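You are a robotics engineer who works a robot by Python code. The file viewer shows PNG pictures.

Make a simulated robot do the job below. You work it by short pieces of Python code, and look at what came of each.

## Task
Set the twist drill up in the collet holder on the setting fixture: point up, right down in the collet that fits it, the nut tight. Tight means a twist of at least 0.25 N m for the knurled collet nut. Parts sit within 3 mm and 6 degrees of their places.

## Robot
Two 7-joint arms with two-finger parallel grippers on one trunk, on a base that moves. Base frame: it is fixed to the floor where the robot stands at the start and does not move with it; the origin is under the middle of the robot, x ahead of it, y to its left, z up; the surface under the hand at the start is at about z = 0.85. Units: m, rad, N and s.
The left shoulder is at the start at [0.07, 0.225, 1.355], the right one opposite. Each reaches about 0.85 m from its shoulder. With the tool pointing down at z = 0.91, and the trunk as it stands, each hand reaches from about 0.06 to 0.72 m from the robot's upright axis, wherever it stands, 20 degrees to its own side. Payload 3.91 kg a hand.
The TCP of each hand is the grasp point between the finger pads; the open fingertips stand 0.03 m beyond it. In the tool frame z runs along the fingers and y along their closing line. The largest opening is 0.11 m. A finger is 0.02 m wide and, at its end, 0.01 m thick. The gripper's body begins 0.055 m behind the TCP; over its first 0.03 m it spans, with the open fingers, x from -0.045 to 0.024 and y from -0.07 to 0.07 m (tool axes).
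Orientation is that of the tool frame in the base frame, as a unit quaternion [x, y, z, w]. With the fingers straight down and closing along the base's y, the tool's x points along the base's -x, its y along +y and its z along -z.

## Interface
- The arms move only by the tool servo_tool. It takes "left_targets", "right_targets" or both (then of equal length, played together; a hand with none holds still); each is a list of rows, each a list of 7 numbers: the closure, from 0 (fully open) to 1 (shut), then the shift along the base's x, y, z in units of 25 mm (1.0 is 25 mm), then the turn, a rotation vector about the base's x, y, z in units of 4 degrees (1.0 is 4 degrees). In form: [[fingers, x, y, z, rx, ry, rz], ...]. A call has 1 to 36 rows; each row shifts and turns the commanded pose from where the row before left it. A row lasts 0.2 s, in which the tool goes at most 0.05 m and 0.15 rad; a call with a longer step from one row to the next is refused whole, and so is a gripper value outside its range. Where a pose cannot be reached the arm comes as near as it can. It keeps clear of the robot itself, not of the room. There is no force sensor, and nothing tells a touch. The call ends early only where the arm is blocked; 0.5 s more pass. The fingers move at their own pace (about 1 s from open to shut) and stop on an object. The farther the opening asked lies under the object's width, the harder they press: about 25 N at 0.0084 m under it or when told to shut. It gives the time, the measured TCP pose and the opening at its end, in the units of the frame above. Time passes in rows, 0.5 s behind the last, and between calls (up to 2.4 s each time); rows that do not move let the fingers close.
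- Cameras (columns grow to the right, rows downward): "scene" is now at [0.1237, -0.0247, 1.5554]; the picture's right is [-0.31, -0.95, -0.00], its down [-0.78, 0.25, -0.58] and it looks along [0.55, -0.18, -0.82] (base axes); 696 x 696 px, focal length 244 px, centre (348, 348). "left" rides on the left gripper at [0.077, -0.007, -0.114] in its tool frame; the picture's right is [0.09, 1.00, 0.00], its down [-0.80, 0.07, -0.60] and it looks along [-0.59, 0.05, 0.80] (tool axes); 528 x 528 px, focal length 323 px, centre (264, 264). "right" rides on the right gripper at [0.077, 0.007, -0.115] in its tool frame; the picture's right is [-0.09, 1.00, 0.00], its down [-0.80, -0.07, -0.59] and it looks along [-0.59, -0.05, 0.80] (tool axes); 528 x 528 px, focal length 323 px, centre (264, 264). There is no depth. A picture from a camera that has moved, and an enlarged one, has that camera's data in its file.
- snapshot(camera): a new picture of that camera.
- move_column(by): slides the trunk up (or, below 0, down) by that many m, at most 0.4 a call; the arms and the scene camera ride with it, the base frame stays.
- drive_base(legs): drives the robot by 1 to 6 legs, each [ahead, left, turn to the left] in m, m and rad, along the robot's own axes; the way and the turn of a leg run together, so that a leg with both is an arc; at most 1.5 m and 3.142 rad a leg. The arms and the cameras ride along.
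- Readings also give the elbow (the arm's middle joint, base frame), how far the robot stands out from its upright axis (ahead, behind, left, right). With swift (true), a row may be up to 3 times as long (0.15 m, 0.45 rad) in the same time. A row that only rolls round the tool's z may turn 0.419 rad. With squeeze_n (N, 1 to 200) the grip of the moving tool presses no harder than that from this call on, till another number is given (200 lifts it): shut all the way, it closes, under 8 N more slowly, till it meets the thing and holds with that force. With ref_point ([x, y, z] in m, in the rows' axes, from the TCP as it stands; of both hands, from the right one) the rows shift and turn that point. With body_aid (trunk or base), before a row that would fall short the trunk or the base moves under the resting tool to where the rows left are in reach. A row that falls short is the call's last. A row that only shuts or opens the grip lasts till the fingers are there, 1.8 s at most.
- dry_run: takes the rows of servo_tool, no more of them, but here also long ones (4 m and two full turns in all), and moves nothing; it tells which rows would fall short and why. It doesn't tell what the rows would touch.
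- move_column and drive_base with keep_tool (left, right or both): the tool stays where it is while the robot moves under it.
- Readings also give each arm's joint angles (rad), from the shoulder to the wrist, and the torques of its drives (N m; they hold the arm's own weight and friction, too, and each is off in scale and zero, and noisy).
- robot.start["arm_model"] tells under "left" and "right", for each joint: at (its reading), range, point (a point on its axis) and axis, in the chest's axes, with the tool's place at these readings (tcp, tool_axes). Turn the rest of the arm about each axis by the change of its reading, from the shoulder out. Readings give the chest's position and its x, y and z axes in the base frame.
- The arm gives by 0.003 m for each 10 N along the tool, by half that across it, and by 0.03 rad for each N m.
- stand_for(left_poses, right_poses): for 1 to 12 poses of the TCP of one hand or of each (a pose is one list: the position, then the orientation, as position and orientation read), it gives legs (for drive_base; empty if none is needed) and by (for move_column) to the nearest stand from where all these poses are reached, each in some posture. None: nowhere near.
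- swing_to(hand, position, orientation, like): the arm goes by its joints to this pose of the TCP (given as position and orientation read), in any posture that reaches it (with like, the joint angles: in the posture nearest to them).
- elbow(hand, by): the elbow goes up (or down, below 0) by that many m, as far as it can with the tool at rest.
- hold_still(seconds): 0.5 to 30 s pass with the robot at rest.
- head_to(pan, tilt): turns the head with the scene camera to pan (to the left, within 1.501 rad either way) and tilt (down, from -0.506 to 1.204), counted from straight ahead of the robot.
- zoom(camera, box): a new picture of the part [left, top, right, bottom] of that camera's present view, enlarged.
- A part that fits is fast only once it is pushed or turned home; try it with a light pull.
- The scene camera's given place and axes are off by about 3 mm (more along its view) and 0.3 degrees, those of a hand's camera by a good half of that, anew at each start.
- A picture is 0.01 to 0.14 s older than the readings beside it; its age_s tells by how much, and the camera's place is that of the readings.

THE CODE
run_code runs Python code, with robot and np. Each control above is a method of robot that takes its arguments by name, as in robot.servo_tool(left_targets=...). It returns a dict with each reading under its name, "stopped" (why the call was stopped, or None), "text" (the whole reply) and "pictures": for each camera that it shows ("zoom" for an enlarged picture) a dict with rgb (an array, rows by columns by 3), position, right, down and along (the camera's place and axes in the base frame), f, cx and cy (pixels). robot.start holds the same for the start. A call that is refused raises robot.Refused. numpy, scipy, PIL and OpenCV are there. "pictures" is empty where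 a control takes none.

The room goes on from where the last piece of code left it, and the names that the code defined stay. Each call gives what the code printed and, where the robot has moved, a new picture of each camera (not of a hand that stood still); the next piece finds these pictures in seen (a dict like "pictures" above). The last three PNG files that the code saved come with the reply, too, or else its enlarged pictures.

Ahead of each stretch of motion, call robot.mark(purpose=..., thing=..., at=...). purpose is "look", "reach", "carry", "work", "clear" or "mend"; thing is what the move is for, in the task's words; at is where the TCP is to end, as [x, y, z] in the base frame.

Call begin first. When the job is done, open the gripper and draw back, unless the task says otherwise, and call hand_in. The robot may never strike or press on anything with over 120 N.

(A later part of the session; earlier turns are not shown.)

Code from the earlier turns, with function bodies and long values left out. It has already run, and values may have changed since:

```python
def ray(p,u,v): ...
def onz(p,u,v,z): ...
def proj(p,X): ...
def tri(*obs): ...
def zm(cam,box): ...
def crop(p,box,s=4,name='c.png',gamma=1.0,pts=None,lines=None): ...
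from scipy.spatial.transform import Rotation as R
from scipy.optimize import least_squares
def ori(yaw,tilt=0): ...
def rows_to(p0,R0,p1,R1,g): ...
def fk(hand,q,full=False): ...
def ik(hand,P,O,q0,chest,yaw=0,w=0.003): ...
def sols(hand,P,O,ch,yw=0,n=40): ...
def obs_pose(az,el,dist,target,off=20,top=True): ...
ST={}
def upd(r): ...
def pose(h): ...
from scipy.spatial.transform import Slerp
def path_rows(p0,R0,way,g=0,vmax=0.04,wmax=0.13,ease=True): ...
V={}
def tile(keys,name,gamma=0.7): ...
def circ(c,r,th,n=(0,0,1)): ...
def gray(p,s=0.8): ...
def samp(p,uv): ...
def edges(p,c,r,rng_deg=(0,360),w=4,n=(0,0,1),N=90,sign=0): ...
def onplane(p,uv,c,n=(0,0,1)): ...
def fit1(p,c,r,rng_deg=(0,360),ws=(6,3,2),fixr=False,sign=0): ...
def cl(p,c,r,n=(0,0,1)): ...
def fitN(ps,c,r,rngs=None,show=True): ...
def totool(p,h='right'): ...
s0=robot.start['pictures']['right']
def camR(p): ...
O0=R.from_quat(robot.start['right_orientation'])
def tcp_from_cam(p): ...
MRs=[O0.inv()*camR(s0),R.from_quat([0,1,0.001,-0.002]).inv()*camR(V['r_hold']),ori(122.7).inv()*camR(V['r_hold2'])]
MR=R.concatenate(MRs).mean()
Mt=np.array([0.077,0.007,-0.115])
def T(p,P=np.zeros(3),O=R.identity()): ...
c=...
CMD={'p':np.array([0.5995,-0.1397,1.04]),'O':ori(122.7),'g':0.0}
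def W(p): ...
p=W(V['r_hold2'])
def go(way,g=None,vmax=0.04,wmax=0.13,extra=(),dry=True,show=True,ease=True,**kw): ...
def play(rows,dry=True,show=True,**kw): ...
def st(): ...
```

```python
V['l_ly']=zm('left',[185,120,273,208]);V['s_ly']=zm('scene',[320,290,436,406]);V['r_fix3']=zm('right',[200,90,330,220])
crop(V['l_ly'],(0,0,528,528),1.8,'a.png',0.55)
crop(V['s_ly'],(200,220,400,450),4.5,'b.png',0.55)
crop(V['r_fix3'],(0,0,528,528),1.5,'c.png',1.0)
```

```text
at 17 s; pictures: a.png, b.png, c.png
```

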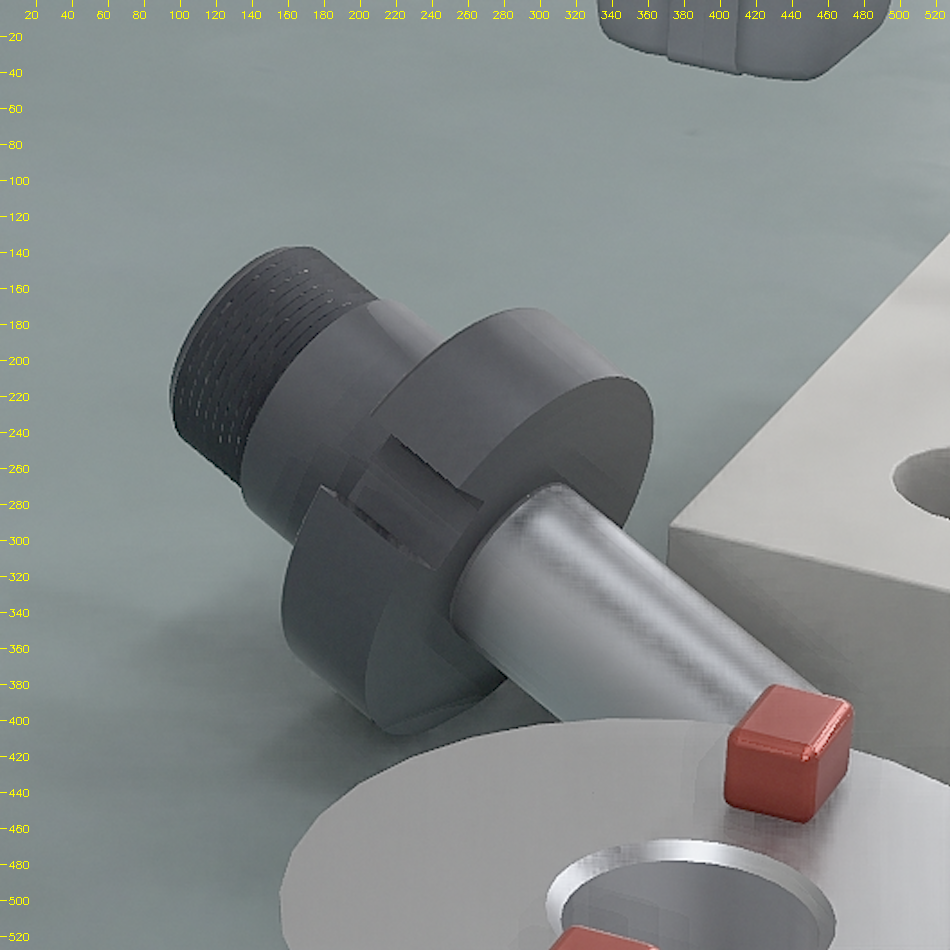

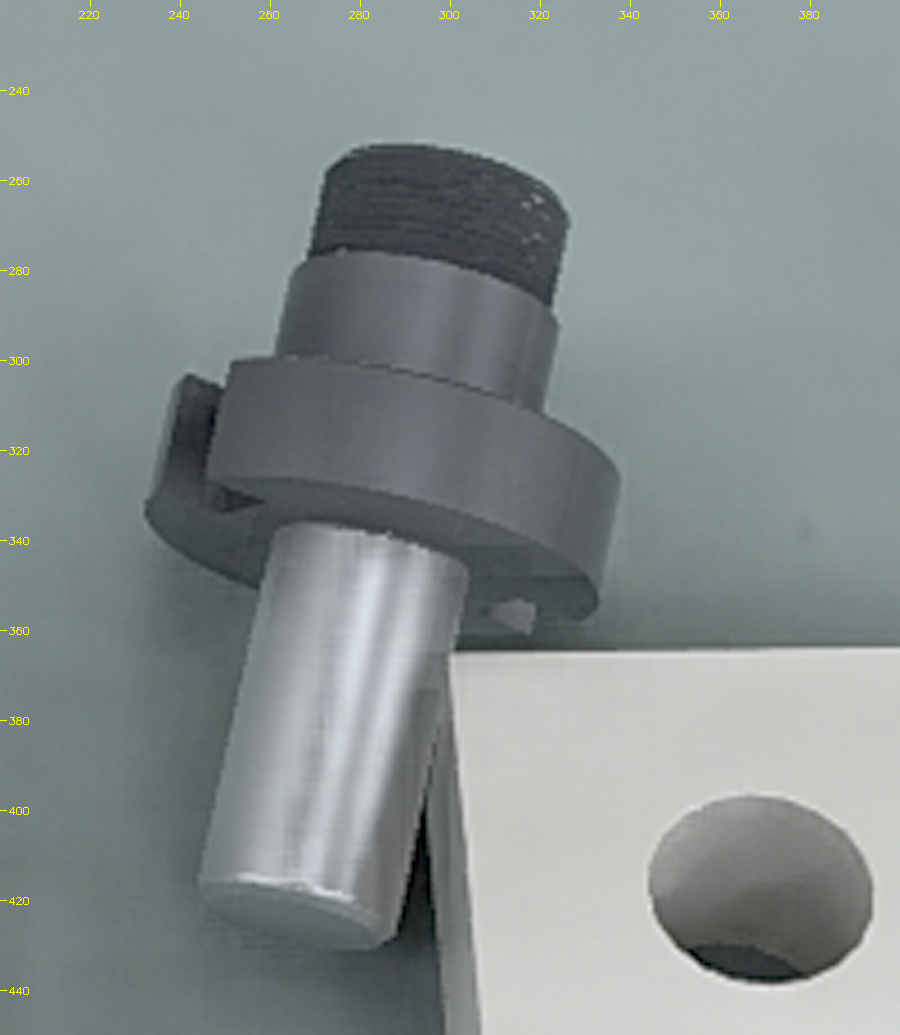

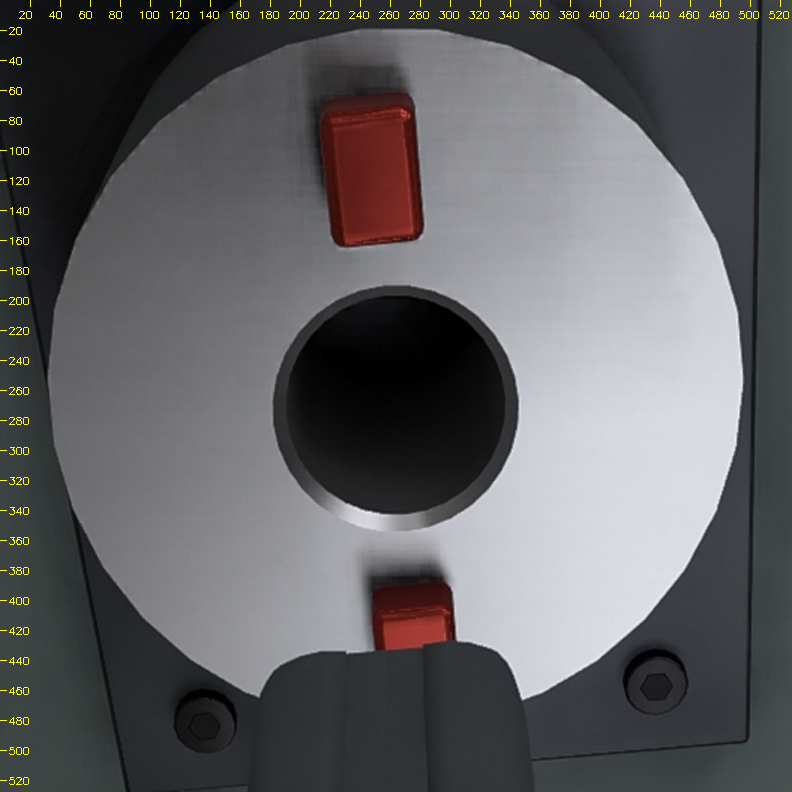

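```python
p=W(V['r_fix3'])
for z in (0.908,0.91):
    print('fix by right',fit1(p,onz(p,264,255,z),0.040,(-100,240),ws=(10,5,2)),fit1(p,onz(p,264,272,z),0.0142,ws=(5,2)))
p=V['r_fix3'];print('raw',fit1(p,onz(p,264,255,0.91),0.040,(-100,240),ws=(10,5,2)))
p=V['s_ly']
print('scene hole',fit1(p,onz(p,369,417,0.88),0.013,ws=(5,2)))
p=V['l_g2'];print('left hole',fit1(p,onz(p,345,264,0.88),0.013,ws=(5,2)),'fix',fit1(p,onz(p,240,410,0.91),0.04,ws=(10,5,2)))
def hframe(x):
    az,el,ro=x[3:6]
    a=np.array([np.cos(el)*np.cos(az),np.cos(el)*np.sin(az),np.sin(el)])
    l=np.array([-np.sin(az),np.cos(az),0]);u=np.cross(a,l)
    s=l*np.cos(ro)+u*np.sin(ro);t=np.cross(a,s)
    return np.array(x[:3]),a,s,t
TH=np.linspace(0,2*np.pi,721)
def ring(x,h,r):
    C,a,s,t=hframe(x);return C+a*h+r*(np.outer(np.cos(TH),s)+np.outer(np.sin(TH),t))
def dcurve(p,X,pts):
    uv=proj(p,X);return [np.min(np.linalg.norm(uv-np.array(q),axis=1)) for q in pts]
pl=V['l_ly'];ps=V['s_ly']
def res(x):
    C,a,s,t=hframe(x);L=x[6];ps2=dict(ps);ps2['position']=ps['position']+x[7:10]
    r=[];k=np.sqrt(0.029**2-0.0056**2)
    for h,sg,uv in [(0.016,1,(216,241)),(0.016,-1,(179,270)),(0,1,(259,276))]: r+=list(proj(pl,C+a*h+s*k+t*sg*0.0056)-uv)
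    for h,sg,uv in [(0.016,1,(251.5,299.5)),(0.016,-1,(241.5,303)),(0,1,(246,327))]: r+=list(proj(ps2,C+a*h+s*k+t*sg*0.0056)-uv)
    r+=dcurve(pl,ring(x,0,0.029),[(320,211),(340,208),(358,218),(363,240),(356,270),(347,290),(203,380),(205,350),(210,402),(225,408)])
    r+=dcurve(pl,ring(x,0.016,0.029),[(295,171),(270,176),(245,192),(157,335),(160,310)])
    r+=dcurve(pl,ring(x,0.0525,0.0152),[(95,218),(110,175),(135,148),(160,137)])
    r+=dcurve(pl,ring(x,0,0.0125),[(310,267),(251,335),(280,285)])
    r+=dcurve(ps2,ring(x,0,0.029),[(232,333),(240,342),(255,349),(333,353),(320,341),(300,332),(270,326.5)])
    r+=dcurve(ps2,ring(x,0.016,0.029),[(270,299),(300,304),(330,317)])
    r+=dcurve(ps2,ring(x,0.0525,0.0152),[(285,252),(305,254),(322,262)])
    r+=dcurve(ps2,ring(x,-L,0.0115),[(245,420),(255,426),(275,431),(286,428)])
    r+=list((proj(ps2,[0.602,-0.1385,0.88])-(369,417))*1.0)
    r+=list(x[7:10]/0.003)
    r+=[(ring(x,0,0.029)[:,2].min()-0.85)*1e3,(ring(x,-L+0.001,0.0125)[:,2].min()-0.85)*1e3]
    return np.array(r)
s=least_squares(res,[0.655,-0.10,0.878,-0.4,0.33,0.3,0.05,0,0,0],x_scale=[1e-3]*3+[.01]*3+[1e-3]*4,diff_step=None,loss='soft_l1')
xh=s.x;print(xh[:3],np.degrees(xh[3:6]),xh[6:],np.abs(s.fun).mean(),s.fun[-7:])
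rings=[(0,0.029),(0.016,0.029),(0.0525,0.0152),(0.037,0.0175),(-xh[6],0.0115),(0,0.0125)]
crop(pl,(0,0,528,528),1.6,'a.png',0.55,lines=[proj(pl,ring(xh,*h)) for h in rings])
ps2=dict(ps);ps2['position']=ps['position']+xh[7:10]
crop(ps,(200,220,400,450),4,'b.png',0.55,lines=[proj(ps2,ring(xh,*h)) for h in rings])
```

```text
fix by right (array([0.6319, 0.0321, 0.908 ]), np.float64(0.039936678260660406), np.float64(0.1362609459986605)) (array([0.6331, 0.0352, 0.908 ]), np.float64(0.014475397358575753), np.float64(0.027730195194313086))
fix by right (array([0.6316, 0.0316, 0.91  ]), np.float64(0.03956539433208124), np.float64(0.1426634586241017)) (array([0.6329, 0.0346, 0.91  ]), np.float64(0.014349900384376727), np.float64(0.025688104410295787))
raw (array([0.631 , 0.0316, 0.91  ]), np.float64(0.03956653756217522), np.float64(0.1524961751114967))
scene hole (array([ 0.5991, -0.1398,  0.88  ]), np.float64(0.013567241639515669), np.float64(0.07930472511776585))
left hole (array([ 0.5995, -0.1425,  0.88  ]), np.float64(0.013590745203914763), np.float64(0.10052431449437439)) fix (array([0.6316, 0.0347, 0.91  ]), np.float64(0.03983526915186286), np.float64(0.07650463658841894))
[ 0.6645 -0.1164  0.8748] [-31.1284  17.9548  34.0227] [ 0.048   0.     -0.0021  0.0021] 2.0639114903811815 [-8.1294  0.1854  0.0144 -0.7127  0.7147 -2.8003 -1.5931]
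at 17 s; pictures: a.png, b.png
```

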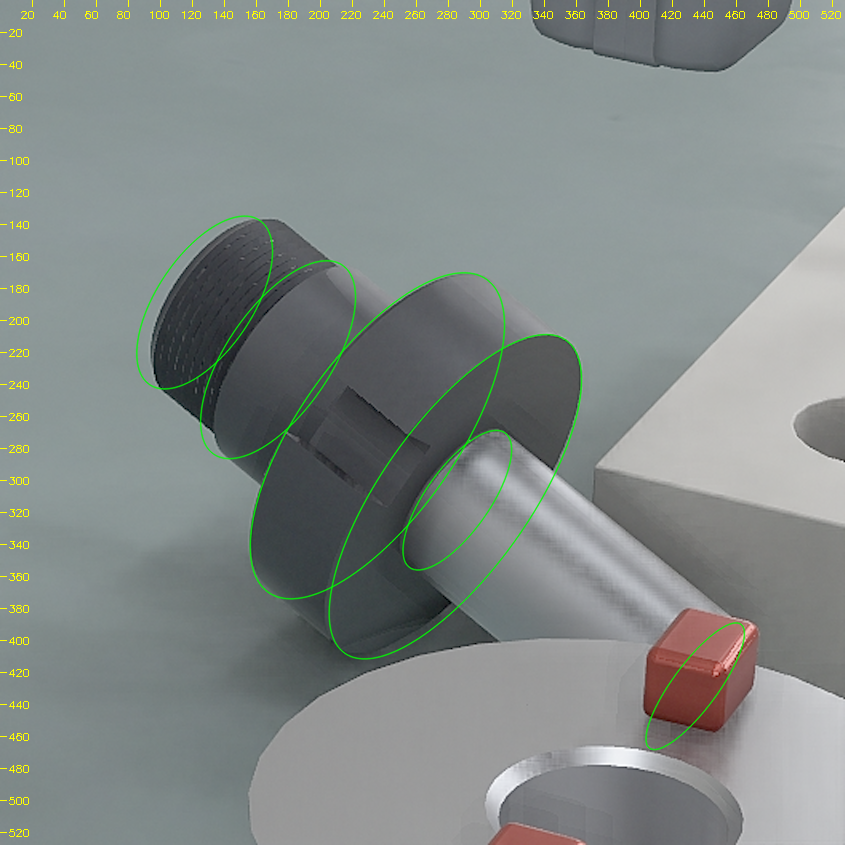

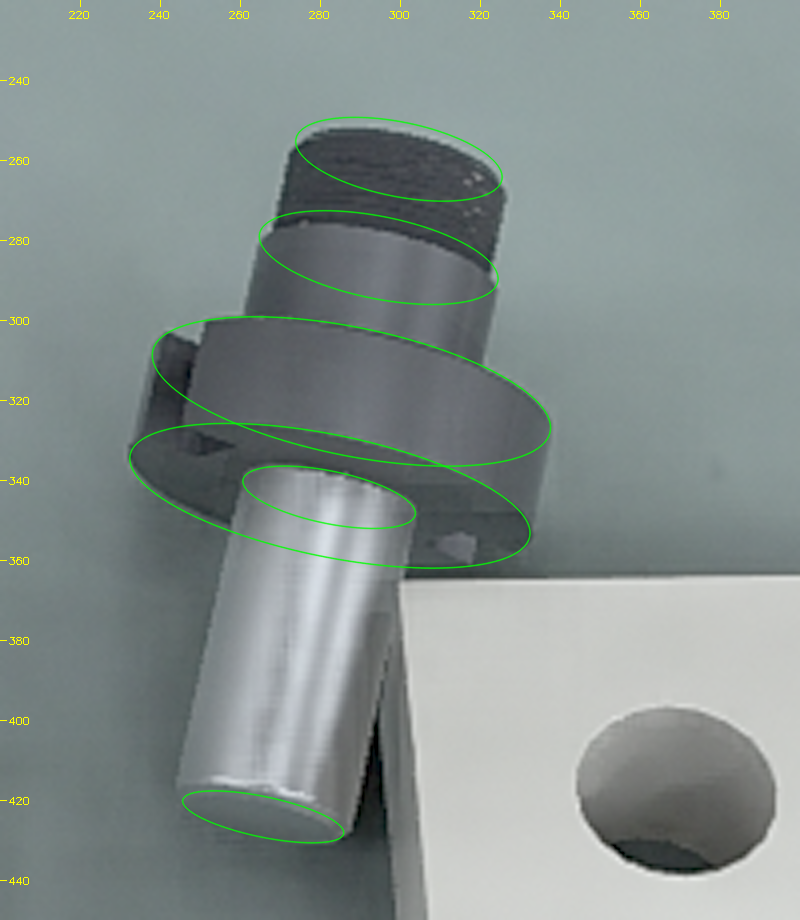

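```python
xh2=xh.copy();xh2[:3]=[0.6655,-0.114,0.877]
def Rfrom(x,z): return R.from_matrix(np.array([x,np.cross(z,x),z]).T)
def grasp(x,phi,gam,h,d):
    C,a,s,t=hframe(x);az=x[3];l=np.array([-np.sin(az),np.cos(az),0]);u=np.cross(a,l)
    ph,ga=np.radians([phi,gam]);u2=u*np.cos(ph)-l*np.sin(ph)
    z=-u2*np.cos(ga)-a*np.sin(ga);xx=a*np.cos(ga)-u2*np.sin(ga)
    O=Rfrom(xx,z);P=C+a*h+z*(d-0.03)
    return P,O
def Hpose(x):
    C,a,s,t=hframe(x);return C,Rfrom(s,a)
def place(P,O,x,Cf,yaw=72.8):
    C,H=Hpose(x);Hn=R.from_euler('z',yaw,degrees=True);D=Hn*H.inv()
    return np.array(Cf)+D.apply(P-C),D*O
ch=np.array(ST['chest position']);qn=np.array(ST['right_joint angles'])
for phi in (0,15,25,34):
  for gam in (10,18,30):
    d=0.014;h=0.016+0.002+d*np.sin(np.radians(gam))+0.01*np.cos(np.radians(gam))
    P,O=grasp(xh2,phi,gam,h,d)
    tips=np.array([P+O.apply([sx*0.01,sy*0.036,0.03]) for sx in(-1,1) for sy in(-1,1)])
    q0=qn.copy();q0[6]=0
    q,e,el=ik('right',P,O,q0,ch,0,0.001)
    print(phi,gam,'tipz',tips[:,2].min().round(3),'grasp',q.round(2),round(e,4))
    for zz in (0.975,0.91):
        P2,O2=place(P,O,xh2,[0.633,0.035,zz]);q,e,el=ik('right',P2,O2,q,ch,0,0.001)
        print('        place',P2.round(3),q.round(2),round(e,4),el.round(2))
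```

```text
0 10 tipz 0.871 grasp [ 1.48  0.47 -2.16  1.11 -0.92  0.06 -0.29] 0.0
        place [0.623 0.047 1.008] [ 1.02  0.16 -1.83  1.35 -0.   -2.01 -0.96] 0.0233 [ 0.43 -0.13  1.2 ]
        place [0.623 0.047 0.943] [ 0.92  0.04 -1.89  1.09  0.03 -1.99 -0.89] 0.0 [ 0.41 -0.09  1.17]
0 18 tipz 0.873 grasp [ 1.45  0.4  -2.17  0.92 -0.97  0.28 -0.38] 0.0
        place [0.623 0.047 1.012] [ 1.7  -0.4  -2.55  1.36 -1.47 -0.25  1.09] 0.0513 [0.44 0.02 1.38]
        place [0.623 0.047 0.947] [ 1.42 -0.4  -2.57  1.07 -1.47 -0.41  0.99] 0.0505 [0.44 0.02 1.3 ]
0 30 tipz 0.872 grasp [ 1.43  0.2  -2.52  0.6  -0.86  0.85 -0.33] 0.0
        place [0.624 0.046 1.017] [ 1.73 -0.4  -2.5   1.34 -1.47 -0.15  1.06] 0.017 [0.44 0.03 1.38]
        place [0.624 0.046 0.952] [ 1.48 -0.4  -2.54  1.12 -1.47 -0.3   1.  ] 0.0169 [0.44 0.02 1.32]
15 10 tipz 0.863 grasp [ 1.45  0.68 -2.12  1.27 -0.66  0.06 -0.43] 0.0
        place [0.62  0.044 1.008] [ 1.03  0.25 -1.81  1.52 -0.4  -1.99 -0.65] 0.0 [ 0.42 -0.16  1.2 ]
        place [0.62  0.044 0.943] [ 0.98  0.15 -1.94  1.3  -0.36 -1.89 -0.56] 0.0 [ 0.42 -0.13  1.18]
15 18 tipz 0.864 grasp [ 1.44  0.62 -2.1   1.11 -0.75  0.27 -0.49] 0.0
        place [0.621 0.044 1.012] [ 0.97  0.32 -1.66  1.6  -0.43 -1.93 -0.73] 0.0 [ 0.41 -0.18  1.19]
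        place [0.621 0.044 0.947] [ 0.96  0.23 -1.81  1.4  -0.39 -1.83 -0.62] 0.0 [ 0.41 -0.15  1.18]
15 30 tipz 0.863 grasp [ 1.42  0.43 -2.23  0.77 -0.82  0.69 -0.56] 0.0
        place [0.622 0.043 1.017] [ 1.73 -0.38 -2.5   1.49 -1.47 -0.38  1.05] 0.0 [0.45 0.02 1.39]
        place [0.622 0.043 0.952] [ 1.51 -0.39 -2.57  1.29 -1.44 -0.49  1.  ] 0.0 [0.44 0.02 1.32]
25 10 tipz 0.858 grasp [ 1.4   0.79 -2.08  1.31 -0.49  0.12 -0.54] 0.0
        place [0.619 0.042 1.008] [ 1.16  0.3  -1.99  1.64 -0.37 -1.88 -0.62] 0.0 [ 0.44 -0.18  1.23]
        place [0.619 0.042 0.943] [ 1.1   0.19 -2.12  1.43 -0.32 -1.8  -0.52] 0.0 [ 0.43 -0.14  1.21]
25 18 tipz 0.859 grasp [ 1.39  0.72 -2.06  1.15 -0.6   0.33 -0.59] 0.0
        place [0.619 0.042 1.012] [ 1.1   0.39 -1.83  1.71 -0.42 -1.81 -0.7 ] 0.0 [ 0.42 -0.2   1.22]
        place [0.619 0.042 0.947] [ 1.08  0.28 -1.98  1.52 -0.37 -1.73 -0.58] 0.0 [ 0.43 -0.17  1.21]
25 30 tipz 0.859 grasp [ 1.38  0.54 -2.15  0.83 -0.71  0.71 -0.65] 0.0
        place [0.621 0.041 1.017] [ 0.92  0.47 -1.51  1.78 -0.48 -1.71 -0.88] 0.0 [ 0.39 -0.22  1.19]
        place [0.621 0.041 0.952] [ 0.98  0.4  -1.73  1.62 -0.42 -1.61 -0.75] 0.0 [ 0.41 -0.2   1.2 ]
34 10 tipz 0.854 grasp [ 1.33  0.86 -2.04  1.3  -0.34  0.22 -0.62] 0.0
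        place [0.618 0.04  1.008] [ 1.31  0.31 -2.19  1.73 -0.33 -1.78 -0.55] 0.0 [ 0.45 -0.18  1.27]
        place [0.618 0.04  0.943] [ 1.22  0.19 -2.3   1.53 -0.28 -1.72 -0.46] 0.0 [ 0.45 -0.14  1.24]
34 18 tipz 0.855 grasp [ 1.33  0.79 -2.02  1.15 -0.47  0.42 -0.67] 0.0
        place [0.618 0.04  1.012] [ 1.25  0.42 -2.02  1.8  -0.4  -1.68 -0.63] 0.0 [ 0.44 -0.21  1.26]
        place [0.618 0.04  0.947] [ 1.22  0.29 -2.18  1.61 -0.34 -1.62 -0.52] 0.0 [ 0.44 -0.17  1.25]
34 30 tipz 0.855 grasp [ 1.33  0.6  -2.1   0.83 -0.6   0.78 -0.73] 0.0
        place [0.62  0.039 1.017] [ 1.05  0.54 -1.65  1.86 -0.54 -1.57 -0.81] 0.0 [ 0.4  -0.24  1.22]
        place [0.62  0.039 0.952] [ 1.13  0.44 -1.92  1.7  -0.43 -1.49 -0.67] 0.0 [ 0.42 -0.21  1.23]
at 17 s; pictures: none, as the robot has not moved
```

```python
DR=np.array([0.579,-0.210])
drillpts=np.array([[*DR,z] for z in np.linspace(0.88,0.974,20)])
def boxd(X,lo,hi): return np.linalg.norm(np.maximum(0,np.maximum(np.array(lo)-X,X-np.array(hi))),axis=-1)
def handdist(P,O,X,op=0.06):
    x=O.inv().apply(X-P)
    return min(boxd(x,[-0.045,-0.07,-0.13],[0.024,0.07,-0.055]).min(),boxd(x,[-0.011,-op/2-0.02,-0.055],[0.011,op/2+0.02,0.03]).min(),boxd(x,[0.055,-0.03,-0.16],[0.11,0.03,-0.10]).min(),boxd(x,[-0.05,-0.05,-0.26],[0.05,0.05,-0.13]).min())
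def trace(rows):
    P=CMD['p'].copy();O=CMD['O'];out=[]
    for w in rows:
        P=P+np.array(w[1:4])*0.025;O=R.from_rotvec(np.radians(np.array(w[4:7])*4))*O;out.append((P,O))
    return out
phi,gam,dd=20,22,0.015
hh=0.016+0.002+dd*np.sin(np.radians(gam))+0.01*np.cos(np.radians(gam))
Pg,Og=grasp(xh2,phi,gam,hh,dd);print(hh,Pg,handdist(Pg,Og,drillpts))
Ppre=Pg-Og.apply([0,0,0.065])
way=[([0.66,-0.07,1.015],Slerp([0,1],R.concatenate([CMD['O'],Og]))(0.65)),(Ppre,Og)]
rows=path_rows(CMD['p'],CMD['O'],way,0.45)
print(Ppre,[round(handdist(P,O,drillpts),3) for P,O in trace(rows)])
robot.mark(purpose='mend',thing='collet holder',at=Pg.tolist())
r=play(rows)
```

```text
0.032890937446906555 [ 0.691  -0.1349  0.9013] 0.03421394374497328
[ 0.6852 -0.1555  0.9627] [np.float64(0.2), np.float64(0.186), np.float64(0.172), np.float64(0.163), np.float64(0.157), np.float64(0.146), np.float64(0.129), np.float64(0.114), np.float64(0.095), np.float64(0.079), np.float64(0.06), np.float64(0.04), np.float64(0.038)]
t 20.3 cmd [ 0.6852 -0.1555  0.9627] err mm [ 0.2 -0.2 -2.7] deg [-0.18  0.03  0.24] open 0.0601
   q [1.599, 0.747, -2.15, 1.229, -0.778, 0.419, -0.543] tau [18.92, 0.4, 7.2, -2.93, 0.75, 0.09, -0.09] chest z 1.3539
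at 20 s; pictures: scene, right
```

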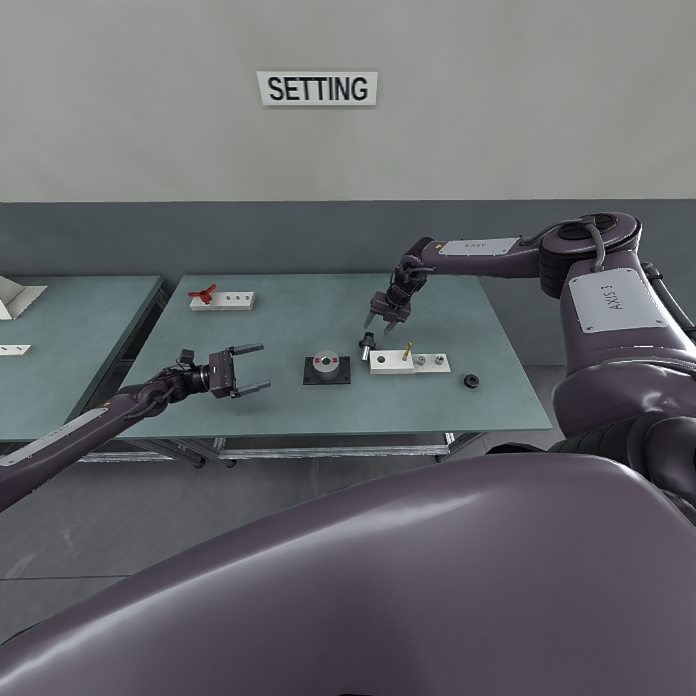

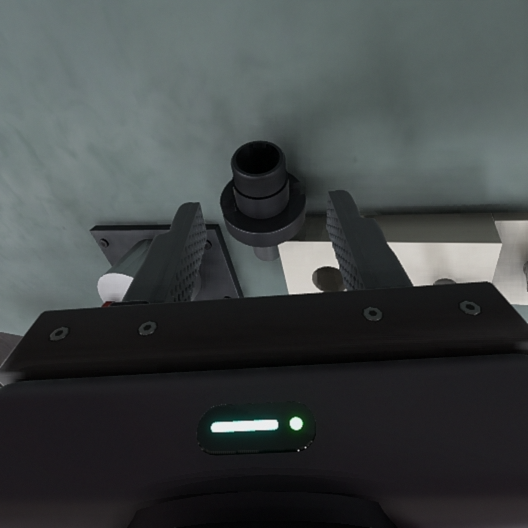

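```python
V['r_ly']=zm('right',[198,135,328,265]);V['l_ly2']=zm('left',[175,100,285,210])
p=W(V['r_ly'])
rings=[(0,0.029),(0.016,0.029),(0.050,0.01265),(0.034,0.0175),(-xh[6],0.0115)]
crop(p,(0,0,528,528),1.8,'a.png',0.45,lines=[proj(p,ring(xh2,*h)) for h in rings])
crop(p,(0,0,528,528),1.8,'b.png',0.45)
tile(['l_ly2'],'c.png')
print(tcp_from_cam(V['r_ly'])[0],V['r_ly']['position']-p['position'],np.degrees((camR(V['r_ly'])*camR(p).inv()).as_rotvec()))
```

```text
[ 0.6864 -0.1561  0.9599] [ 0.0013  0.0001 -0.0024] [-0.2052 -0.1642  0.2922]
at 20 s; pictures: a.png, b.png, c.png
```

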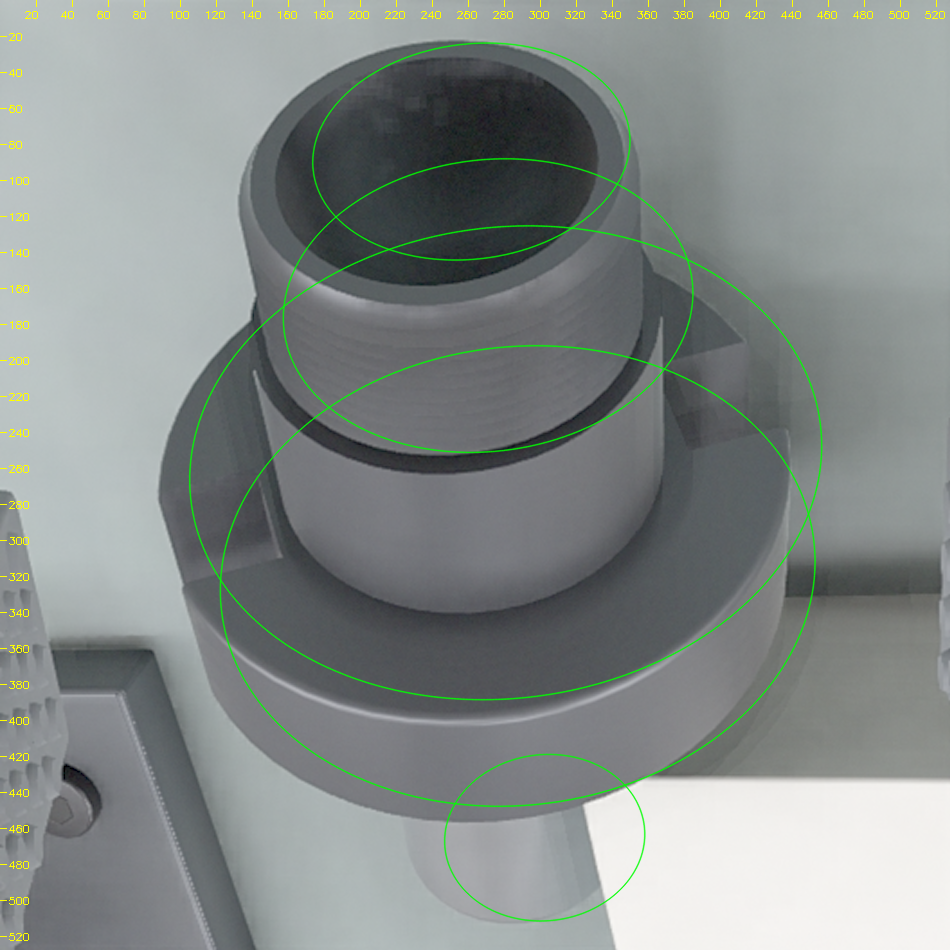

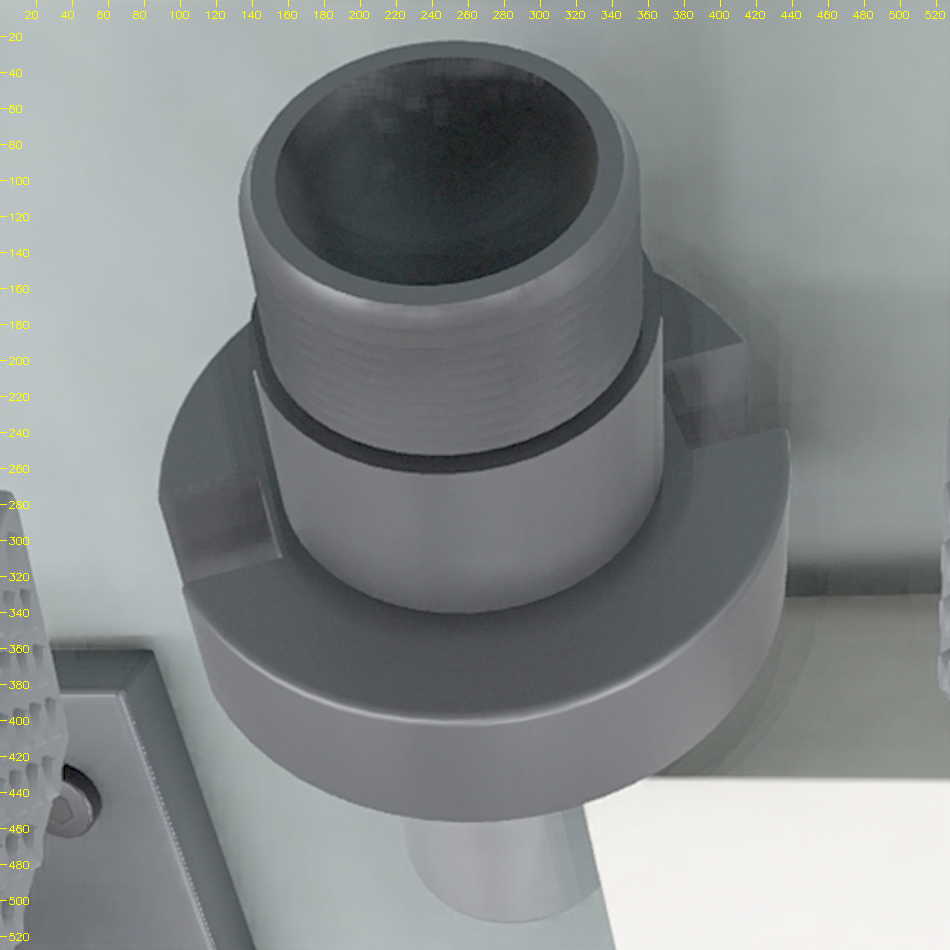

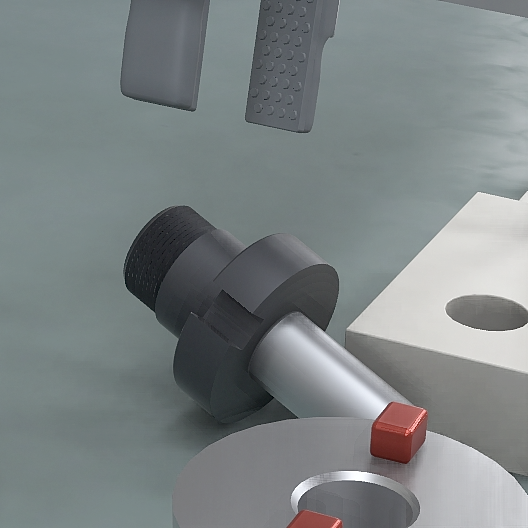

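```python
Pm=(pose('right')[0]+tcp_from_cam(V['r_ly'])[0])/2
Om=R.concatenate([pose('right')[1],tcp_from_cam(V['r_ly'])[1],CMD['O']]).mean()
pr=T(V['r_ly'],Pm,Om);pl=V['l_ly']
def res2(x):
    C,a,s,t=hframe(x);L=x[6];Hn=x[7];pl2=dict(pl);pl2['position']=pl['position']+x[8:11]
    r=[];k=np.sqrt(0.029**2-0.0056**2)
    for h,sg,uv in [(0.016,1,(216,241)),(0.016,-1,(179,270)),(0,1,(259,276))]: r+=list(0.5*(proj(pl2,C+a*h+s*k+t*sg*0.0056)-uv))
    r+=dcurve(pl2,ring(x,0,0.029),[(320,211),(340,208),(358,218),(363,240),(356,270),(347,290),(203,380),(205,350),(210,402),(225,408)])
    r+=dcurve(pl2,ring(x,0.016,0.029),[(295,171),(270,176),(245,192),(157,335),(160,310)])
    r+=dcurve(pl2,ring(x,Hn,0.0147),[(95,218),(110,175),(135,148),(160,137)])
    for ks,sg,uv in [(1,1,(102,324)),(1,-1,(88,273)),(-1,1,(437,238)),(-1,-1,(413,188))]: r+=list(proj(pr,C+a*0.016+s*k*ks+t*sg*0.0056)-uv)
    r+=dcurve(pr,ring(x,Hn,0.01265),[(153,100),(175,55),(250,31),(300,45),(332,88),(310,130),(235,158),(180,143)])
    r+=dcurve(pr,ring(x,0.016,0.029),[(100,225),(130,188),(385,163),(400,347),(330,389),(260,401),(190,391),(130,360)])
    r+=dcurve(pr,ring(x,0,0.029),[(120,390),(170,432),(260,456),(330,445)])
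    r+=dcurve(pr,ring(x,-L+0.001,0.0125),[(260,505),(290,512),(320,504)])
    r+=list(x[8:11]/0.0015)
    r+=[(ring(x,0,0.029)[:,2].min()-0.85)*1e3,(ring(x,-L+0.001,0.0125)[:,2].min()-0.85)*1e3]
    return np.array(r)
s=least_squares(res2,[*xh2[:7],0.05,0,0,0],x_scale=[1e-3]*3+[.01]*3+[1e-3]*5,loss='soft_l1',diff_step=None)
xh3=s.x;print(xh3[:3],np.degrees(xh3[3:6]),xh3[6:],np.abs(s.fun).mean(),s.fun[-5:])
rings=[(0,0.029),(0.016,0.029),(xh3[7],0.01265),(0.034,0.0175),(0.016,0.0175),(-xh3[6]+0.001,0.0125)]
crop(pr,(0,0,528,528),1.8,'a.png',0.45,lines=[proj(pr,ring(xh3,*h)) for h in rings])
Pg,Og=grasp(xh3,phi,gam,hh,dd);print(Pg,Og.inv().apply(Pg-Pm),np.degrees((Og*Om.inv()).as_rotvec()))
```

```text
[ 0.6668 -0.1123  0.8759] [-31.5213  19.4887  32.8857] [0.0472 0.0505 0.0018 0.0069 0.0021] 1.3655015763963614 [ 1.1884  4.5839  1.4061 -1.4554 -1.321 ]
[ 0.6915 -0.133   0.9011] [-0.0029 -0.0029  0.0633] [-0.6656 -1.2689 -0.5691]
at 20 s; pictures: a.png
```

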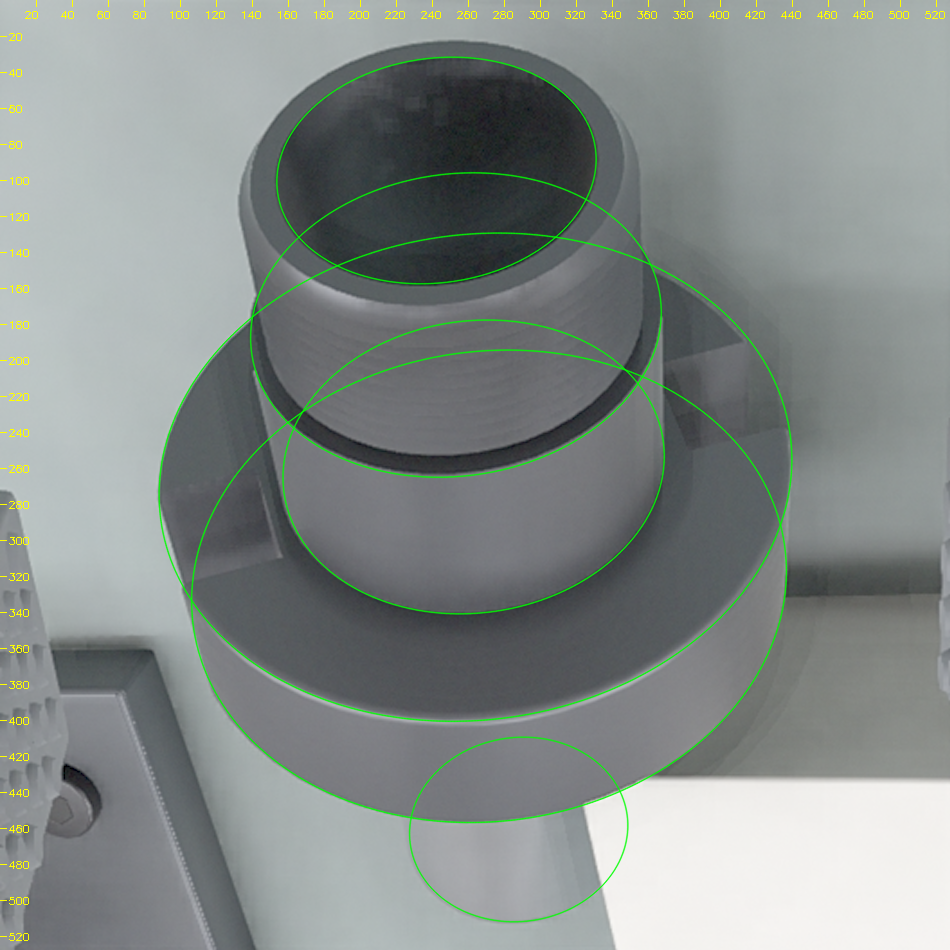

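```python
dd=0.016;hh=0.016+0.002+dd*np.sin(np.radians(gam))+0.01*np.cos(np.radians(gam))
Pg,Og=grasp(xh3,phi,gam,hh,dd)
off=(CMD['p']-Pm)*0.8
Pc=Pg+off
robot.mark(purpose='mend',thing='collet holder',at=Pg.tolist())
r=go([(Pc-Og.apply([0,0,0.04]),Og),(Pc,Og)],g=0.52,vmax=0.016,extra=[1.0,1.0])
V['r_g3']=zm('right',[180,140,350,310]);V['l_g3']=zm('left',[175,100,285,210]);tile(['r_g3','l_g3'],'a.png',0.5)
```

```text
t 23.8 cmd [ 0.6914 -0.1326  0.9024] err mm [-0.2 -0.6 -0.6] deg [-0.25  0.07  0.15] open 0.0319
   q [1.468, 0.635, -2.168, 1.119, -0.649, 0.374, -0.496] tau [20.72, 1.52, 6.6, -3.59, 0.76, 0.2, -0.2] chest z 1.3553
at 24 s; pictures: scene, right, a.png
```

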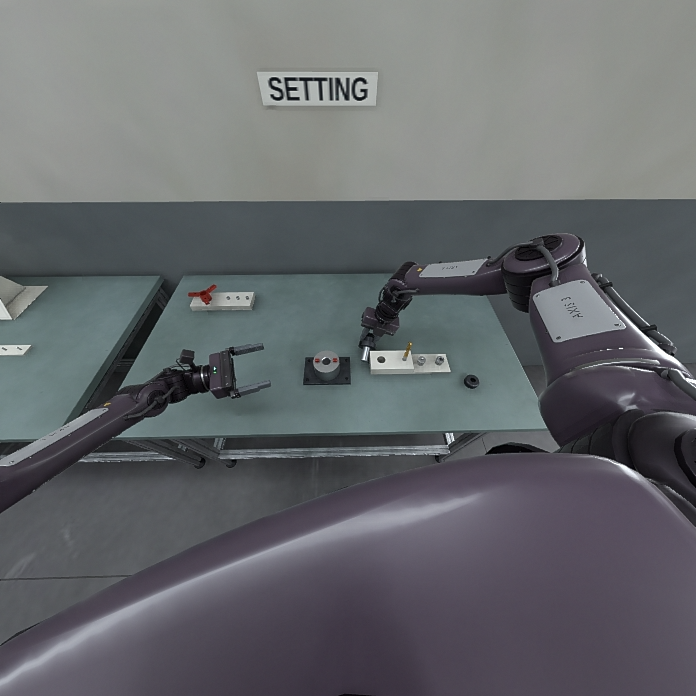

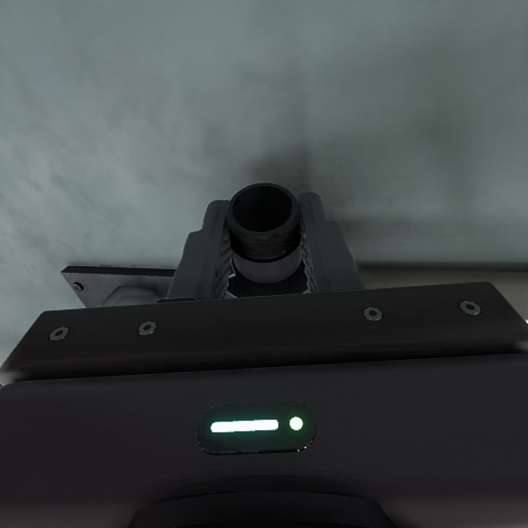

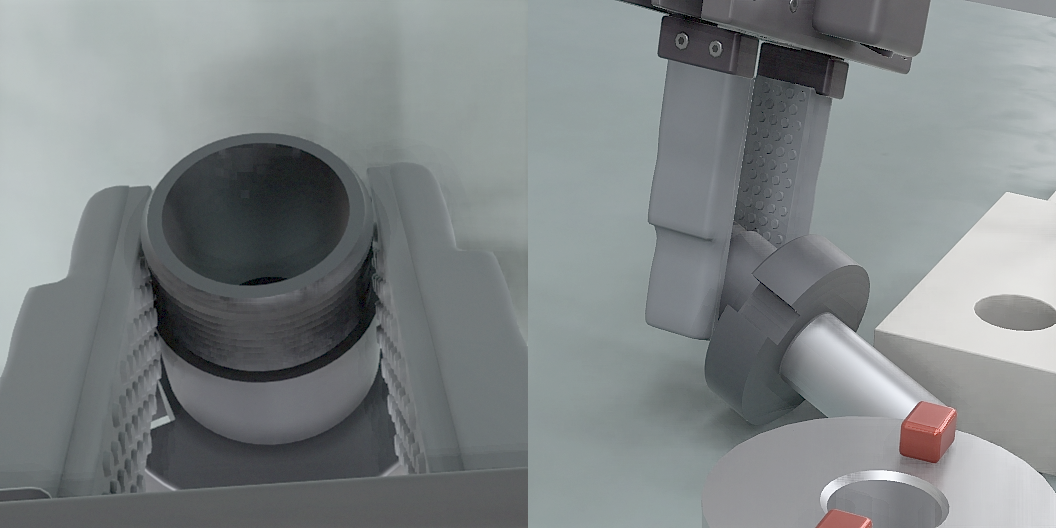

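```python
robot.mark(purpose='mend',thing='collet holder',at=[0.62,0.043,1.01])
r=go([(CMD['p']+[0.001,0.003,0.025],CMD['O'])],vmax=0.007)
V['r_g4']=zm('right',[180,140,350,310]);V['l_g4']=zm('left',[175,100,285,210]);tile(['r_g4','l_g4'],'a.png',0.5)
```

```text
t 25.9 cmd [ 0.6924 -0.1296  0.9274] err mm [-1.2 -1.9 -0.9] deg [-0.14 -0.05  0.  ] open 0.0321
   q [1.525, 0.67, -2.155, 1.187, -0.696, 0.363, -0.489] tau [21.9, 1.2, 8.55, -2.74, 1.01, 0.35, -0.03] chest z 1.3554
at 26 s; pictures: scene, right, a.png
```

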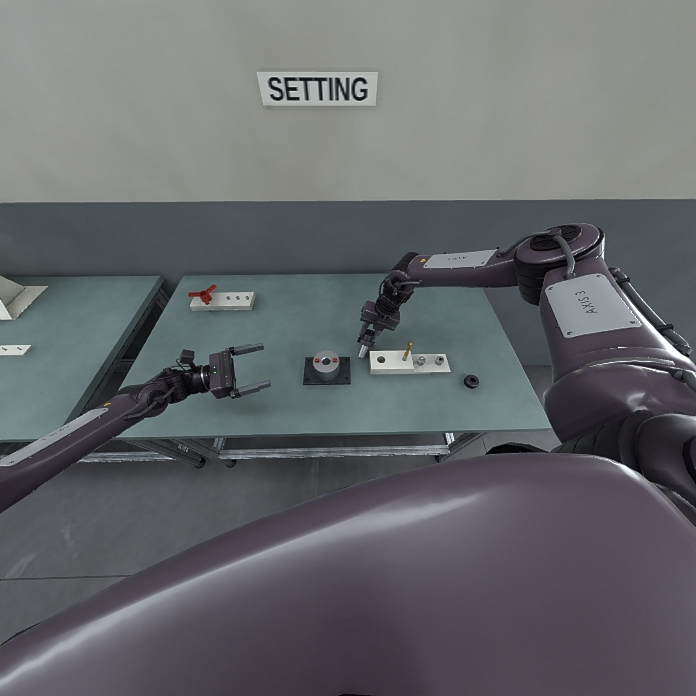

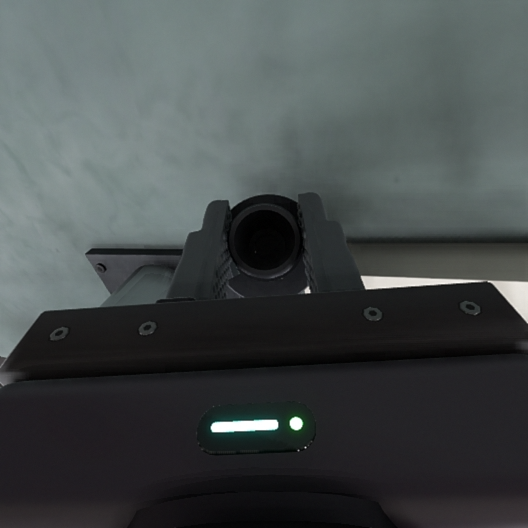

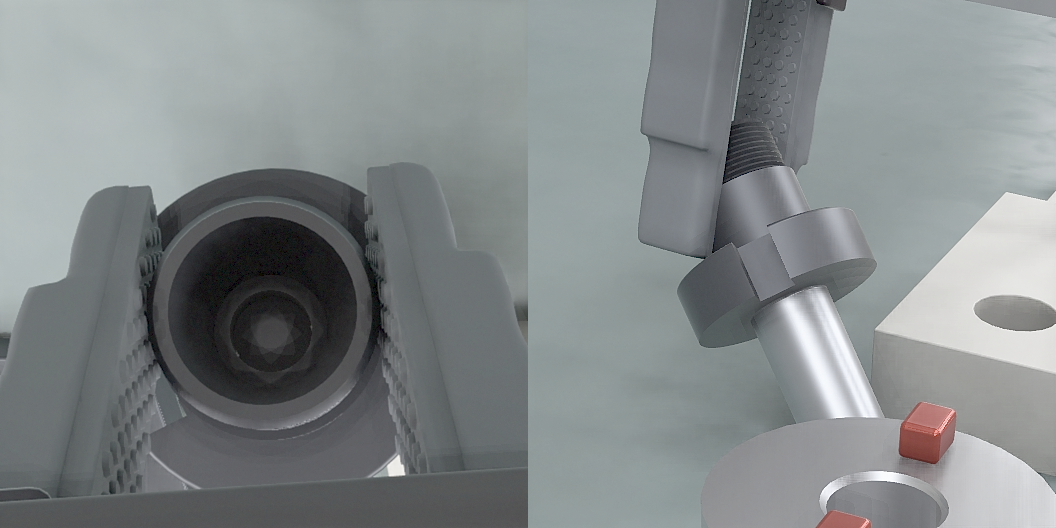

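```python
V['l_g5']=zm('left',[195,110,283,198]);V['s_g5']=zm('scene',[305,285,421,401]);V['r_g5']=zm('right',[205,180,325,300])
crop(V['l_g5'],(0,0,528,528),1.8,'a.png',0.5);crop(V['r_g5'],(0,0,528,528),1.8,'b.png',0.4);crop(V['s_g5'],(270,220,490,470),3.6,'c.png',0.5)
```

```text
at 26 s; pictures: a.png, b.png, c.png
```

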